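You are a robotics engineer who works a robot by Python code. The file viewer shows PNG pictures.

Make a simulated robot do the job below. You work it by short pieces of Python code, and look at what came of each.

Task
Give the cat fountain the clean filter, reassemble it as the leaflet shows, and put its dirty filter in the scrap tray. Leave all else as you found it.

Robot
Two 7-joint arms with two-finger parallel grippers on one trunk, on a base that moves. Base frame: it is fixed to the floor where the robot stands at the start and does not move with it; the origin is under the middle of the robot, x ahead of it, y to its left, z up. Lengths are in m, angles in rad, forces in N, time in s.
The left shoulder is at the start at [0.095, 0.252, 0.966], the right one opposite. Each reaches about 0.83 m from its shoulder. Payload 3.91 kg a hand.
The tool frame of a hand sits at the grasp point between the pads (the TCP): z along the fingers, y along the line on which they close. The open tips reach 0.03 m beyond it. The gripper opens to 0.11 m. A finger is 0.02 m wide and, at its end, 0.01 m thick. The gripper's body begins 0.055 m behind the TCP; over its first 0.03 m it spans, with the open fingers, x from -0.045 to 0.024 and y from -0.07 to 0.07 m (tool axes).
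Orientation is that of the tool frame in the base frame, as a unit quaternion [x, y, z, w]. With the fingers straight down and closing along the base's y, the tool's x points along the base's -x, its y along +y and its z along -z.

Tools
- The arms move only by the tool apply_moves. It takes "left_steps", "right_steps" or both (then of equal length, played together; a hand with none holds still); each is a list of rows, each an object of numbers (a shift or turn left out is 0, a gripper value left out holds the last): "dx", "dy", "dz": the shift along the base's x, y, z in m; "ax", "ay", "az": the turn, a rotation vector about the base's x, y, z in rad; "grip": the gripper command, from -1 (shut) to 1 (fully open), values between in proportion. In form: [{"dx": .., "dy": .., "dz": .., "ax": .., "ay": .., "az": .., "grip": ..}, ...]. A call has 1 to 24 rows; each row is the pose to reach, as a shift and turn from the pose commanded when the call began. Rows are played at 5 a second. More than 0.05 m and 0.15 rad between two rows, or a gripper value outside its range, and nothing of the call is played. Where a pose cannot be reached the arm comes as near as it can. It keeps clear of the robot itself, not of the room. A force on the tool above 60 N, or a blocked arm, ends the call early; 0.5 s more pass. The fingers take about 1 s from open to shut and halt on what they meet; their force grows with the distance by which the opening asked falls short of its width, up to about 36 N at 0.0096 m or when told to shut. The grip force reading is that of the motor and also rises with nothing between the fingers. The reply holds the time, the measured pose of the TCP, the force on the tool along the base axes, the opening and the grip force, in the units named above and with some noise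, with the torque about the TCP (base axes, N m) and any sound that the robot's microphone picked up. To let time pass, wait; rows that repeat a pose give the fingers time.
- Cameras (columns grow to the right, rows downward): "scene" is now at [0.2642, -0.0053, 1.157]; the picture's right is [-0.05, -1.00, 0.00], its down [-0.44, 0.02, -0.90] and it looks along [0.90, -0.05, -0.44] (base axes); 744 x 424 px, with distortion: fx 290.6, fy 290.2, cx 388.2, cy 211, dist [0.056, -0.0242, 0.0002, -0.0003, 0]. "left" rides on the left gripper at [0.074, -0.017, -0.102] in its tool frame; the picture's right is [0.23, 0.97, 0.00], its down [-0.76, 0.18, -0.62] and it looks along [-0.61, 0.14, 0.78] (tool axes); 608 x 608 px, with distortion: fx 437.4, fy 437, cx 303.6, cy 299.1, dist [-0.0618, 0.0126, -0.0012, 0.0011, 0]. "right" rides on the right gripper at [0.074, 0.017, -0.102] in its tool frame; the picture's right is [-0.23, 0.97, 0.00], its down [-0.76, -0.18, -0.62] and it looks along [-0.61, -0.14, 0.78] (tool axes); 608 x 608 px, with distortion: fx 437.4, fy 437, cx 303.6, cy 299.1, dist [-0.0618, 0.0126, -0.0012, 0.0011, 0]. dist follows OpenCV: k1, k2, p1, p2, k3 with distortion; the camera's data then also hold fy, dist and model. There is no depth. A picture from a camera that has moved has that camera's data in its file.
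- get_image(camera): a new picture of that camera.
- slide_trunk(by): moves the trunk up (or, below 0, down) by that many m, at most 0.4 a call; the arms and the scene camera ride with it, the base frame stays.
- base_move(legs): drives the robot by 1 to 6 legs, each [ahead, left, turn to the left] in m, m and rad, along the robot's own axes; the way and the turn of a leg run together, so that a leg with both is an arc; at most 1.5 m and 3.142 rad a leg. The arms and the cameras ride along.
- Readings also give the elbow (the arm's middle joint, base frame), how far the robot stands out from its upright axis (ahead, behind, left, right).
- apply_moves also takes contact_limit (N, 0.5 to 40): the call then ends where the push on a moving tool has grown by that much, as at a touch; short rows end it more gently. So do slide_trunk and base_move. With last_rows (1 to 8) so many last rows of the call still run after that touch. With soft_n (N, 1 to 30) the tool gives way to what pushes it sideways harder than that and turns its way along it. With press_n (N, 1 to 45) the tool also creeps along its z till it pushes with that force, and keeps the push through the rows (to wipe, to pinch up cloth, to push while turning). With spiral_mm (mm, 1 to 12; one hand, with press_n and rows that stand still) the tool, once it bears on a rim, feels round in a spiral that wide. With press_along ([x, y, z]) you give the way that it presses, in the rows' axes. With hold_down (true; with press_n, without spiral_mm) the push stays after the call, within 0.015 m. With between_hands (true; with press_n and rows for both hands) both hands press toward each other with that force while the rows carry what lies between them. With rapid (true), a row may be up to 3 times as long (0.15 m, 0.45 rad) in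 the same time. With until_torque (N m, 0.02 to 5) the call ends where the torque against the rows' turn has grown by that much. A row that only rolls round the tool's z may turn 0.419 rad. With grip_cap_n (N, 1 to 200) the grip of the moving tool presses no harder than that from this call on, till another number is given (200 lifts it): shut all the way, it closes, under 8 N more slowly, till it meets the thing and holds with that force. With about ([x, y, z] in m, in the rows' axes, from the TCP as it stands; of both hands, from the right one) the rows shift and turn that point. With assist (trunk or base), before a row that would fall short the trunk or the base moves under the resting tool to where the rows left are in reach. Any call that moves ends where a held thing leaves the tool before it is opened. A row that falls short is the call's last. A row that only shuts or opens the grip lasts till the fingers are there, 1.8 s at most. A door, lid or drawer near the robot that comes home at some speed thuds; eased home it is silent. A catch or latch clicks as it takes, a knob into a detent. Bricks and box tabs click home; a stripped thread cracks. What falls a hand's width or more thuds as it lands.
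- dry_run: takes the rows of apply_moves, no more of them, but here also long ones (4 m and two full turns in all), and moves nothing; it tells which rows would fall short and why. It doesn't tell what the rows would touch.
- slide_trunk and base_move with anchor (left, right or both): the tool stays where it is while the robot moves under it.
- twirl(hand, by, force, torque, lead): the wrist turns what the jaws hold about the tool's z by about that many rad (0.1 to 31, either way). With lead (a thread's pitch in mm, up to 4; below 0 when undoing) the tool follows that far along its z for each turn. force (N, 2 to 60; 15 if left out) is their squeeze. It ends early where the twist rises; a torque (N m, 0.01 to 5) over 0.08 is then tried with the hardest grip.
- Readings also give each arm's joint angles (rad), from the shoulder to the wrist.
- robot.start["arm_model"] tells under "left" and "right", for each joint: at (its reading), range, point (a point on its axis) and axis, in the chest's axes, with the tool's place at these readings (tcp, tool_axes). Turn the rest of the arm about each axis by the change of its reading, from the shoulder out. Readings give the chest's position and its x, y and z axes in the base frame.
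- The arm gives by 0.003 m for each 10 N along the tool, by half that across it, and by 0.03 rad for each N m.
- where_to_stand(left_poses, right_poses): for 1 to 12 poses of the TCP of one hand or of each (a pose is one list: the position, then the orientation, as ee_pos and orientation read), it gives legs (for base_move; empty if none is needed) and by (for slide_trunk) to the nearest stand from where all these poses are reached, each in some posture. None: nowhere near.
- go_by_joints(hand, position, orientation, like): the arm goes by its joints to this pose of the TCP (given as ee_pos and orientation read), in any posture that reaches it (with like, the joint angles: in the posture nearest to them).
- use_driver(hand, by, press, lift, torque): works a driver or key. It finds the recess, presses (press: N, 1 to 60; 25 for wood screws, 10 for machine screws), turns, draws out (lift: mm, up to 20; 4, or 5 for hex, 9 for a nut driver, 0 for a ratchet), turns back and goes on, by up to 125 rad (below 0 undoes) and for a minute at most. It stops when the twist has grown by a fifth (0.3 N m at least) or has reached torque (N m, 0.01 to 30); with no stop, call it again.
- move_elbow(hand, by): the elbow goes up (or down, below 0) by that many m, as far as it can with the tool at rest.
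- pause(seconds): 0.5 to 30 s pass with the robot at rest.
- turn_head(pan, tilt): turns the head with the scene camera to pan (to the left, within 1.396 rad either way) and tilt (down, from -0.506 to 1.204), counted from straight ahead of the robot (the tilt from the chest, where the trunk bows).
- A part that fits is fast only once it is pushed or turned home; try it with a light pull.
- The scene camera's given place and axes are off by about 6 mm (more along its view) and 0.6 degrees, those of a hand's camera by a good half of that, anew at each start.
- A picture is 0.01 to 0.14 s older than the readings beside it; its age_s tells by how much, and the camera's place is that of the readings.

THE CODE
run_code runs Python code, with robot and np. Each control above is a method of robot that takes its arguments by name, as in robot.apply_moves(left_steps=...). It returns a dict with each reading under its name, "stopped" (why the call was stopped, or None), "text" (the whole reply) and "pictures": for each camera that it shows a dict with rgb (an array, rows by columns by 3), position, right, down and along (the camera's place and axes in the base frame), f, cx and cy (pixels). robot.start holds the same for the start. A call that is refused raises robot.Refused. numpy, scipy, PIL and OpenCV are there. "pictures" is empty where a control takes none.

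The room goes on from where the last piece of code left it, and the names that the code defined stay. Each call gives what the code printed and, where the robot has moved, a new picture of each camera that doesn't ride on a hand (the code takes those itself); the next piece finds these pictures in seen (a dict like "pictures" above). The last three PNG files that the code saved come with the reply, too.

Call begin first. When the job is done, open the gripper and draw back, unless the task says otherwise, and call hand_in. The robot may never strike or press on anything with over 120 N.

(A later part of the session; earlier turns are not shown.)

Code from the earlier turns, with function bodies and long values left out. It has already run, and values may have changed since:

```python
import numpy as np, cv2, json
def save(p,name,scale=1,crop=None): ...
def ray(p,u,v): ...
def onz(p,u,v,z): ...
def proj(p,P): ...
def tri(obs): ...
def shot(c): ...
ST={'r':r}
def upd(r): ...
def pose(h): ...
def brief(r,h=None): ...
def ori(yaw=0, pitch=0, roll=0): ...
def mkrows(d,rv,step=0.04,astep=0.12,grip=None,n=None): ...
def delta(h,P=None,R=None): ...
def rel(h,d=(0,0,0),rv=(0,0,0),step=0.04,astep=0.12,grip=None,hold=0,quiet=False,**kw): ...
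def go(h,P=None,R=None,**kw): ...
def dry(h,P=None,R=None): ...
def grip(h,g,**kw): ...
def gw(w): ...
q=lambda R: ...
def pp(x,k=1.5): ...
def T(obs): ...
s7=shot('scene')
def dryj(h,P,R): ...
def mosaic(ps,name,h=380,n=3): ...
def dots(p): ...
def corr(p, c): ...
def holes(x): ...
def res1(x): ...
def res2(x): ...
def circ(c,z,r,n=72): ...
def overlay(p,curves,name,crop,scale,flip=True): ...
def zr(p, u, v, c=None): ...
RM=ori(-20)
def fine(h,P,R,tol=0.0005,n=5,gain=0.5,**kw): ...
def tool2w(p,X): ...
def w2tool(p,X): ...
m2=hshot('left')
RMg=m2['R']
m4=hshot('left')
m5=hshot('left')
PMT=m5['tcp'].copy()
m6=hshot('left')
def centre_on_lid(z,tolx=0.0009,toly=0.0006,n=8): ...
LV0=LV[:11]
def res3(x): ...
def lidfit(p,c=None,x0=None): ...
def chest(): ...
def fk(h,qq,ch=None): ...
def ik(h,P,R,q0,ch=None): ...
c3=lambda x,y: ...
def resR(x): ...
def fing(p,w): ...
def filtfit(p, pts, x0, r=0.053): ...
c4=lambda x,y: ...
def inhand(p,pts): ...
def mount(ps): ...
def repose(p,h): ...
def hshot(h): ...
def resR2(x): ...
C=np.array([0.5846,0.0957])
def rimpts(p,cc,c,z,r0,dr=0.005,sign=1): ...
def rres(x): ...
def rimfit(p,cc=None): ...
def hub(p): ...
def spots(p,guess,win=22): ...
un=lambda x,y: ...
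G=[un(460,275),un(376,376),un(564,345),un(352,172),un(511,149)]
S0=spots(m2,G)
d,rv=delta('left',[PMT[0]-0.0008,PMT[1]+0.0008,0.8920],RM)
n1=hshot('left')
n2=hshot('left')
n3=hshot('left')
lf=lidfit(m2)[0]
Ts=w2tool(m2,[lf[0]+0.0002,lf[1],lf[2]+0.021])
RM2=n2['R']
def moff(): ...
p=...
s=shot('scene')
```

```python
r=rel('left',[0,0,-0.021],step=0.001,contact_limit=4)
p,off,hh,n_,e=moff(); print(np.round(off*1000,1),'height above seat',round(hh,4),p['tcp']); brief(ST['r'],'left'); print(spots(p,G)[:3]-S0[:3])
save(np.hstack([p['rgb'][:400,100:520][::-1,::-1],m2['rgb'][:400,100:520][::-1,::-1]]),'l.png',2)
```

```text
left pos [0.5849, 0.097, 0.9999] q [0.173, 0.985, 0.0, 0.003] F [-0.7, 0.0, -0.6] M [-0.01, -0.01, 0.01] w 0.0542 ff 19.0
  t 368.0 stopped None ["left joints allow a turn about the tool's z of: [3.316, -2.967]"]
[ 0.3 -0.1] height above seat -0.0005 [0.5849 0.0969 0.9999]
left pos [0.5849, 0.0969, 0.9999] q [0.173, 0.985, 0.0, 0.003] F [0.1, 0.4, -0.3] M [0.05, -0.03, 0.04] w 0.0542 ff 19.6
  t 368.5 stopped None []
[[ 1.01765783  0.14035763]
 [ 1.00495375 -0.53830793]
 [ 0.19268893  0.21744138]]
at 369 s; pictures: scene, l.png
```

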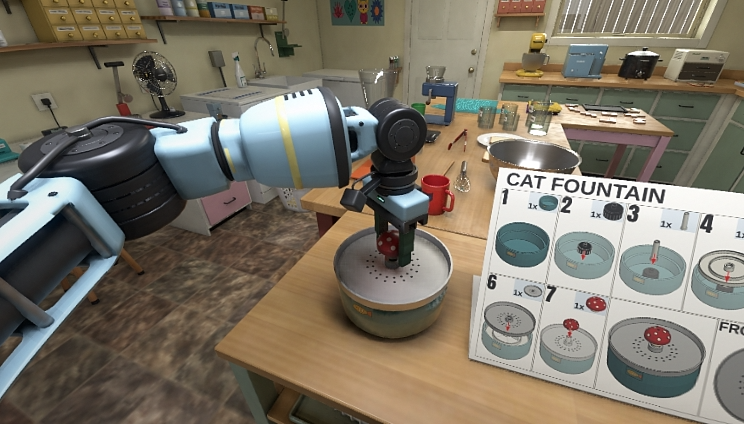

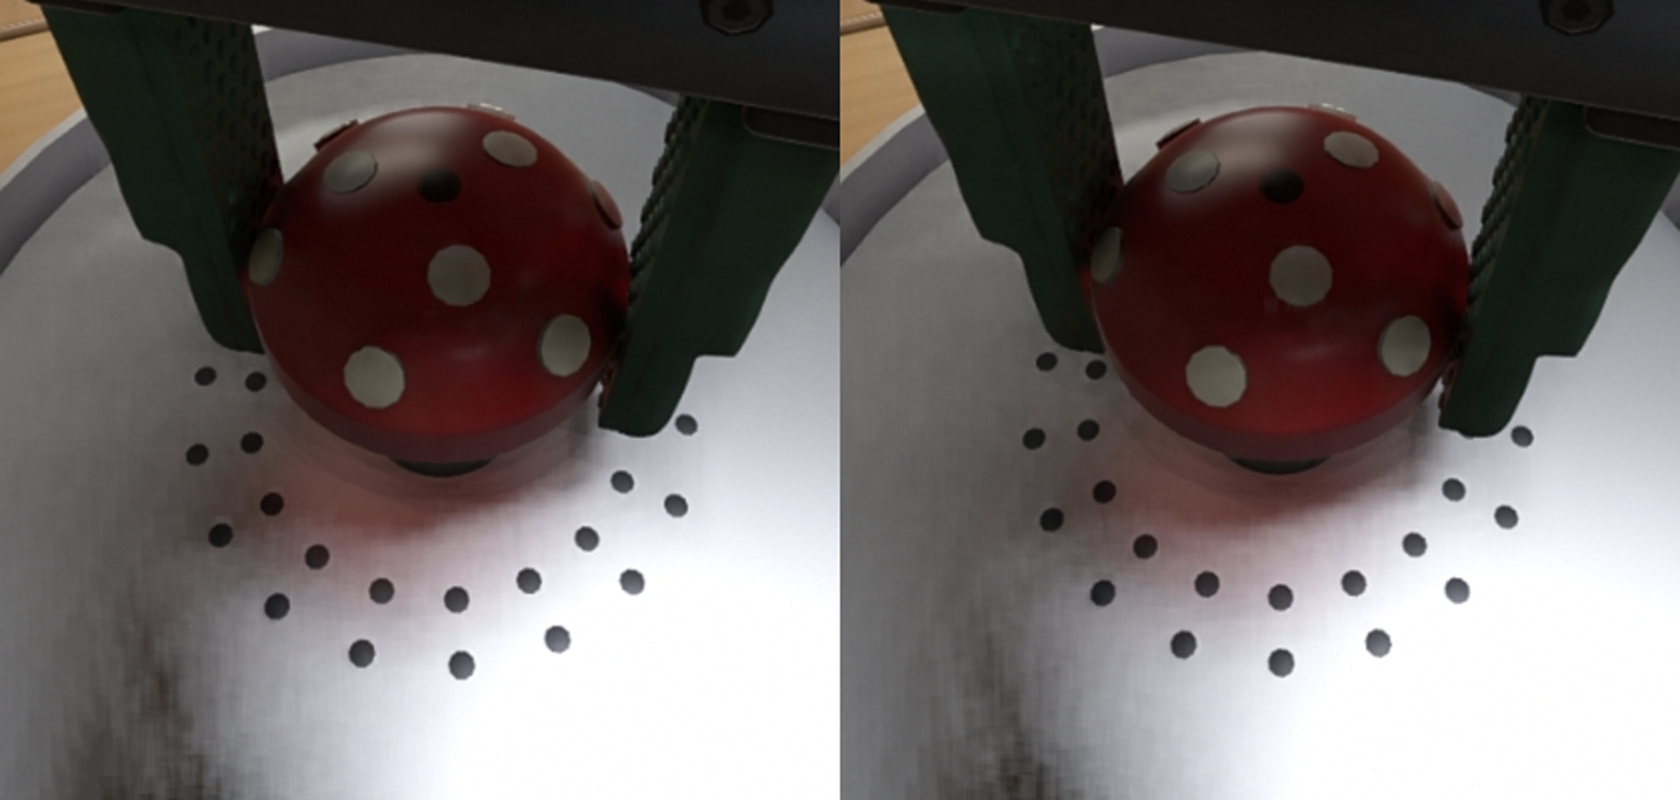

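```python
for i in range(8):
    r=rel('left',[0,0,-0.0008],hold=3)
    if 'heard' in r['text'] or r['left_mean force'][2]>9: break
p,off,hh,n_,e=moff(); print(np.round(off*1000,1),'height above seat',round(hh,4),p['tcp']); print(spots(p,G)[:3]-S0[:3]); print(ST['r']['left_mean force'])
```

```text
left pos [0.5847, 0.096, 0.9997] q [0.174, 0.985, 0.001, 0.004] F [2.5, -0.2, 1.5] M [0.08, -0.1, -0.01] w 0.0542 ff 19.2
  t 369.4 stopped None ["left joints allow a turn about the tool's z of: [3.316, -2.967]", 'heard: snap']
[-0.5  0.2] height above seat -0.0006 [0.5847 0.096  0.9997]
[[ 0.97486212  0.12493827]
 [ 1.00210374 -0.56628244]
 [ 0.10651262  0.10734876]]
[2.6, -0.82, 1.91]
at 370 s; pictures: scene
```

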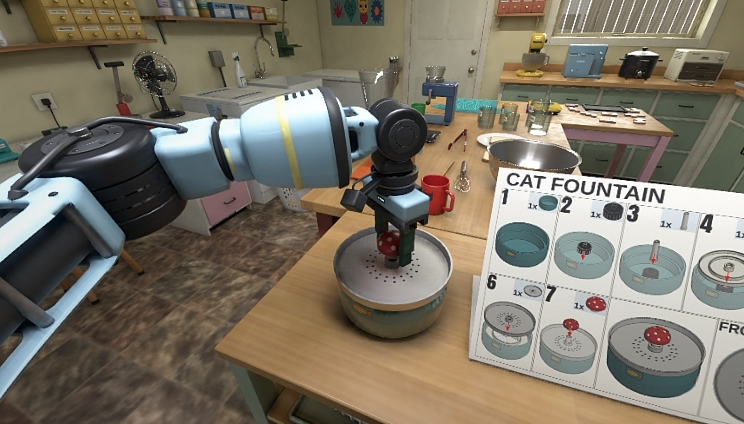

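```python
r=rel('left',[0.0004,0,-0.001],hold=3)
r=rel('left',[0,0,0.0008],hold=3)
r=upd(robot.apply_moves(left_steps=[{'grip':gw(w)} for w in (0.054,0.057,0.06,0.064,0.07,0.08,0.09)])); brief(r,'left')
rel('left',[0,0,0.02],step=0.005)
rel('left',[0,0,0.06],step=0.015)
go('left',[0.53,0.085,1.08],ori(14,15),quiet=True,grip=1)
go('left',LV0[7]['tcp'],LV0[7]['R'],step=0.02,hold=2)
z0=hshot('left'); print(lidfit(z0,x0=np.r_[C,0.947,0.29]),lidfit(LV0[7]))
save(np.hstack([z0['rgb'][:330,50:500][::-1,::-1],LV0[7]['rgb'][:330,50:500][::-1,::-1]]),'l.png',2)
save(np.hstack([z0['rgb'][160:320,200:330][::-1,::-1],LV0[7]['rgb'][160:320,200:330][::-1,::-1]]),'l2.png',6)
```

```text
left pos [0.5847, 0.0961, 0.9997] q [0.174, 0.985, 0.0, 0.004] F [2.2, -0.9, 4.5] M [0.01, -0.03, 0.02] w 0.0542 ff 19.9
  t 370.8 stopped None ["left joints allow a turn about the tool's z of: [3.316, -2.967]"]
left pos [0.5847, 0.0961, 0.9997] q [0.174, 0.985, 0.0, 0.004] F [1.9, -1.2, 3.1] M [0.0, -0.04, 0.01] w 0.0542 ff 19.7
  t 371.7 stopped None ["left joints allow a turn about the tool's z of: [3.316, -2.967]"]
left pos [0.5847, 0.096, 0.9998] q [0.175, 0.985, 0.0, 0.004] F [0.0, 1.2, -0.6] M [0.01, -0.01, 0.01] w 0.0896 ff 0.0
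  t 374.3 stopped None ["left joints allow a turn about the tool's z of: [3.316, -2.618]"]
left pos [0.5854, 0.0963, 1.0194] q [0.174, 0.985, 0.0, 0.003] F [0.1, 0.0, 0.5] M [0.01, -0.01, 0.02] w 0.0896 ff 0.0
  t 375.5 stopped None ["left joints allow a turn about the tool's z of: [3.316, -2.793]"]
left pos [0.5855, 0.0961, 1.0777] q [0.174, 0.985, 0.0, 0.003] F [0.3, -0.3, 1.0] M [-0.01, 0.01, -0.06] w 0.0896 ff 0.0
  t 376.7 stopped None ["left joints allow a turn about the tool's z of: [3.142, -2.793]"]
left pos [0.492, 0.0811, 1.0402] q [-0.117, 0.959, 0.032, 0.257] F [0.6, 0.3, -0.4] M [-0.04, 0.0, 0.0] w 0.1099 ff 0.0
  t 379.3 stopped None ["left joints allow a turn about the tool's z of: [4.363, -1.571]"]
(array([0.5843, 0.0949, 0.9472, 0.2907]), 29, 0.2) (array([0.5842, 0.0959, 0.9472, 0.2337]), 30, 0.22)
at 380 s; pictures: scene, l.png, l2.png
```

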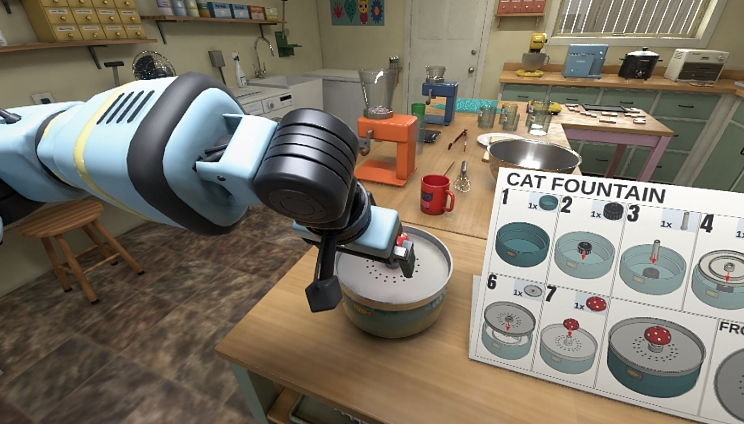

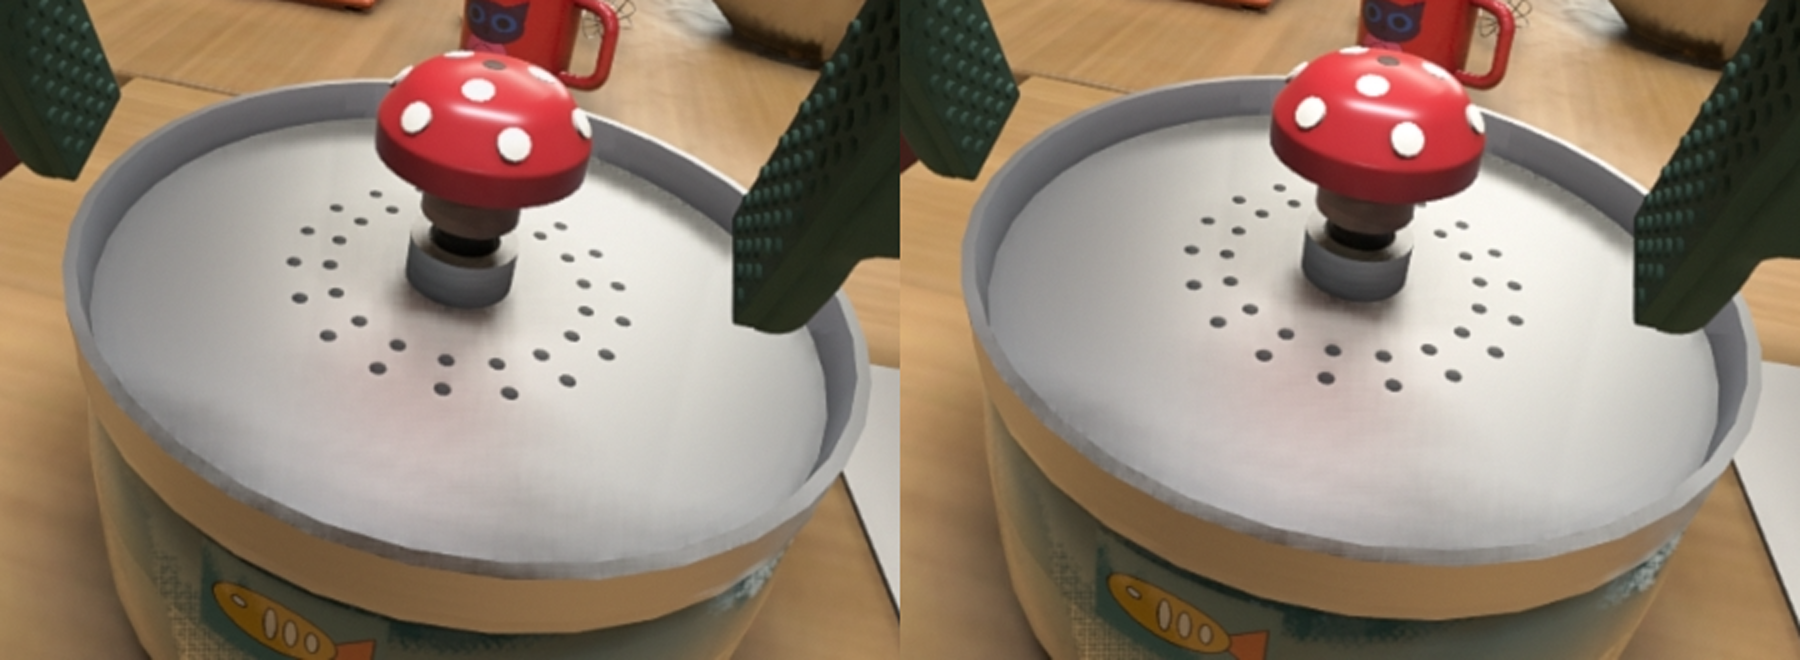

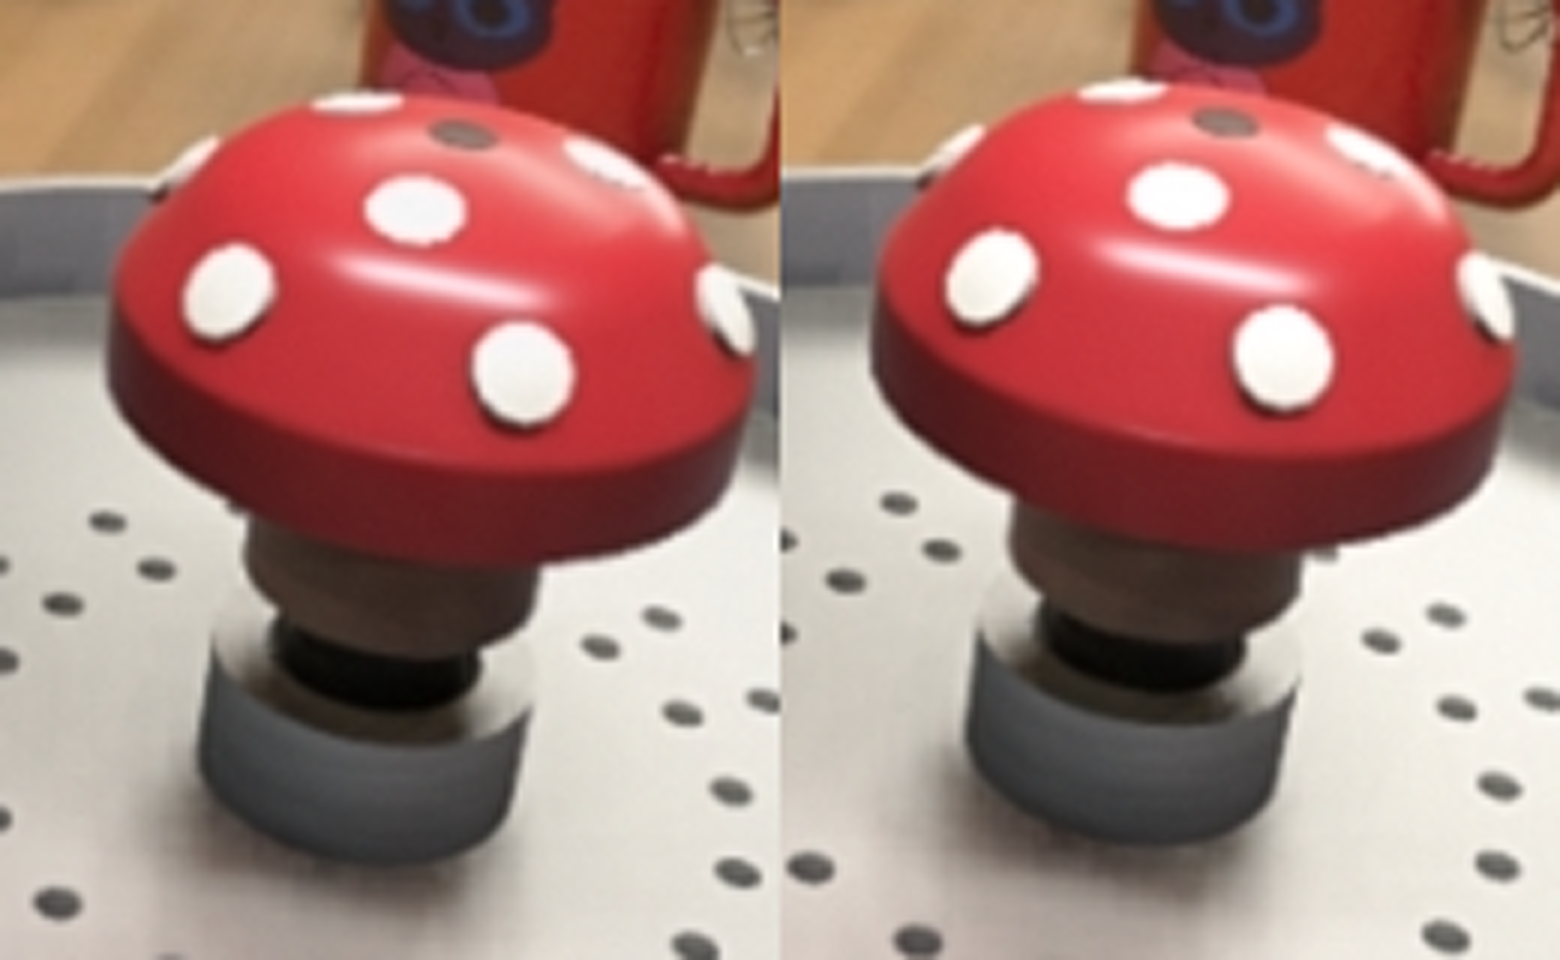

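```python
go('left',[0.42,0.20,1.12],ori(14,10),step=0.03)
go('right',[0.52,-0.56,1.12],ori(14,20),step=0.03)
r=upd(robot.turn_head(pan=0.0,tilt=0.62))
upd(robot.pause(seconds=2)); brief(ST['r'])
s=shot('scene'); save(s,'a.png',2); save(s7,'b.png',2)
p=hshot('right'); save(p['rgb'][:420][::-1,::-1].copy(),'r.png',1.5)
```

```text
left pos [0.4181, 0.2006, 1.1198] q [-0.122, 0.989, 0.009, 0.088] F [0.1, 0.0, 0.1] M [-0.03, 0.01, 0.02] w 0.1099 ff 0.1
  t 381.3 stopped None ["left joints allow a turn about the tool's z of: [4.014, -2.094]"]
right pos [0.5202, -0.5611, 1.1203] q [-0.122, 0.977, 0.02, 0.173] F [0.4, 0.0, 0.1] M [-0.01, -0.01, 0.0] w 0.1097 ff 0.0
  t 382.4 stopped None ["right joints allow a turn about the tool's z of: [2.443, -3.491]"]
left pos [0.4179, 0.2011, 1.1203] q [-0.123, 0.988, 0.01, 0.087] F [1.2, -0.7, -0.9] M [0.01, -0.01, 0.03] w 0.1099 ff 0.0
right pos [0.5205, -0.5609, 1.1198] q [-0.12, 0.978, 0.02, 0.171] F [0.3, 0.3, -0.4] M [0.0, 0.03, 0.0] w 0.1097 ff 0.0
  t 385.6 stopped None []
at 386 s; pictures: scene, a.png, b.png, r.png
```

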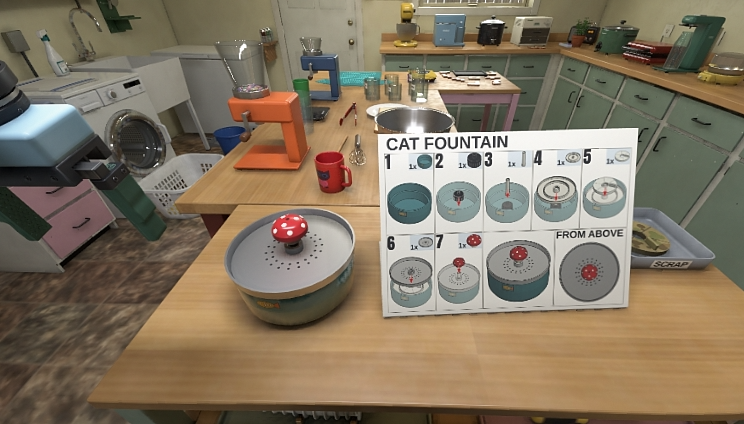

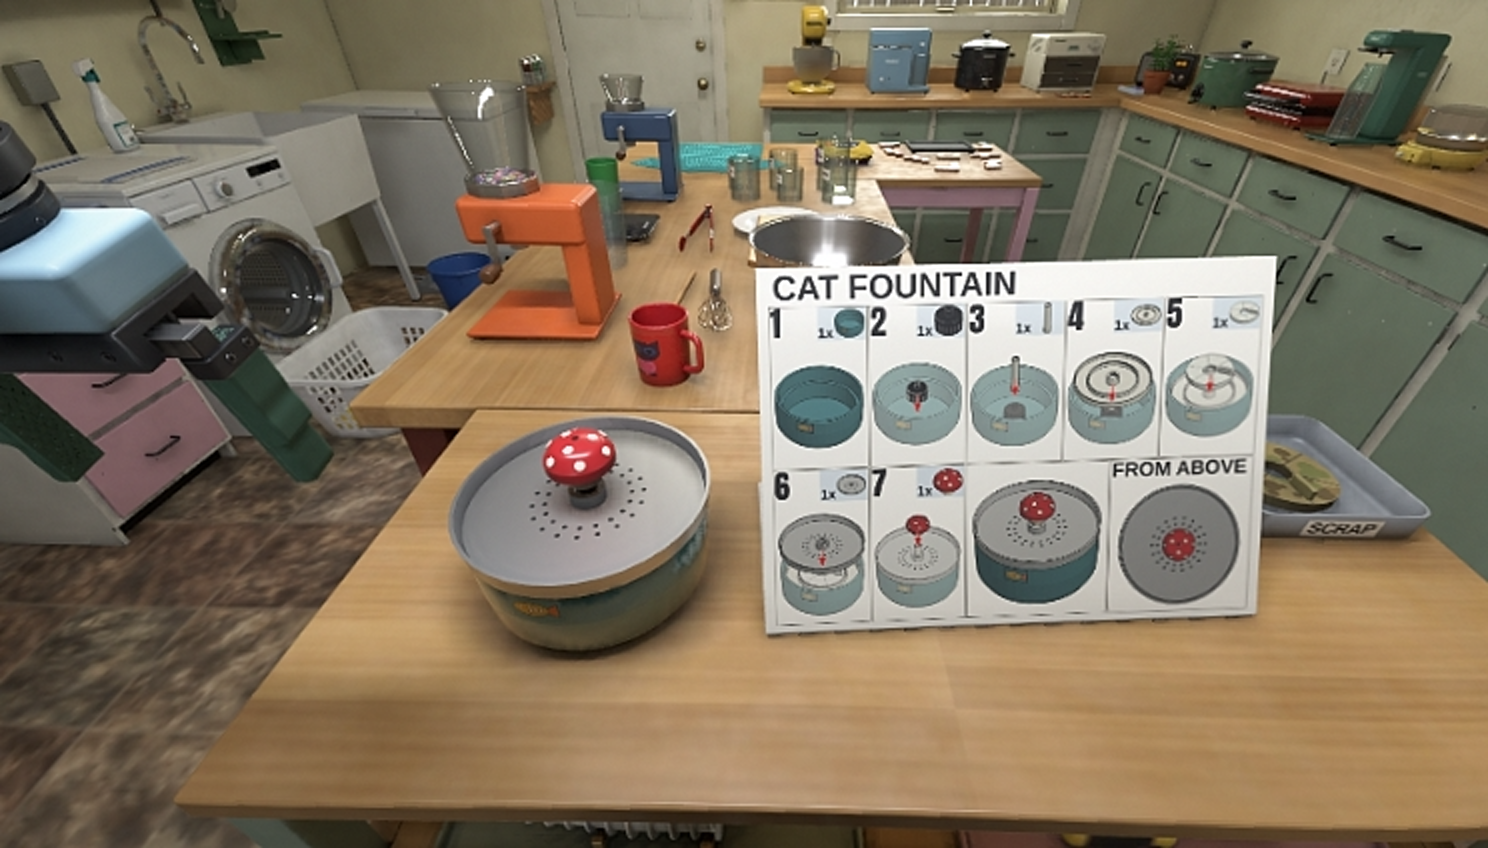

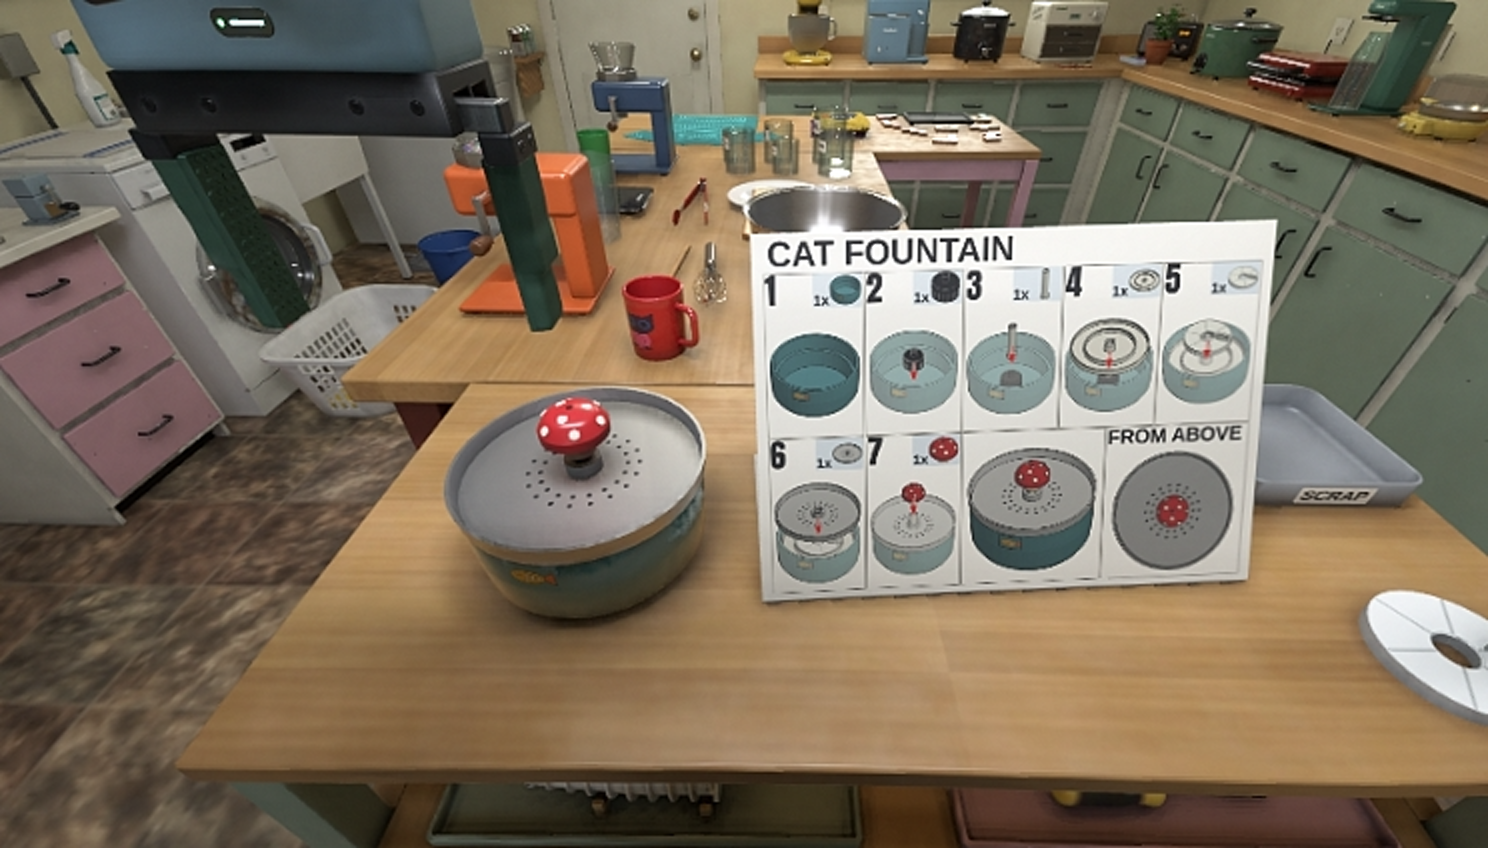

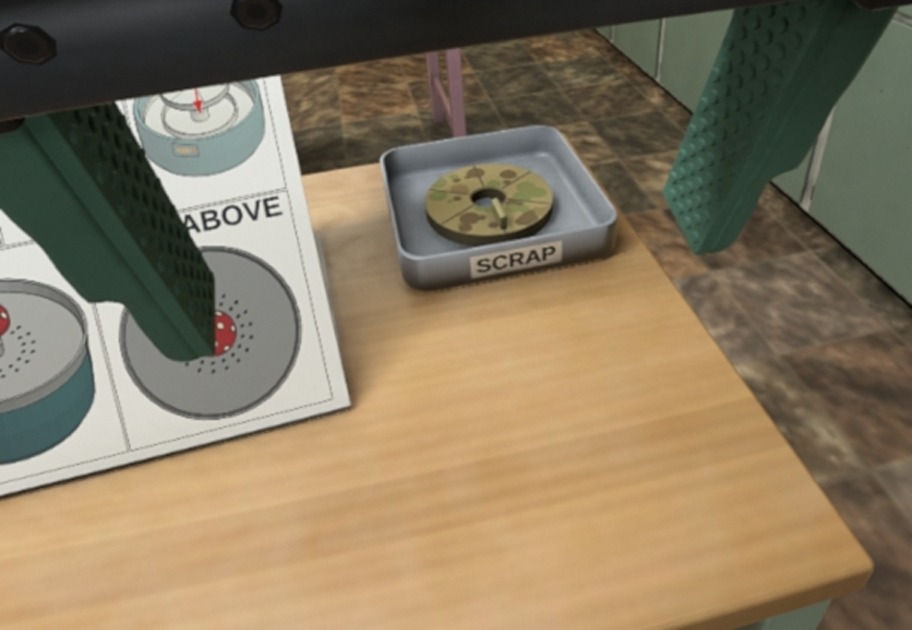

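Request:
hand_in()

```text
Handed in.
```

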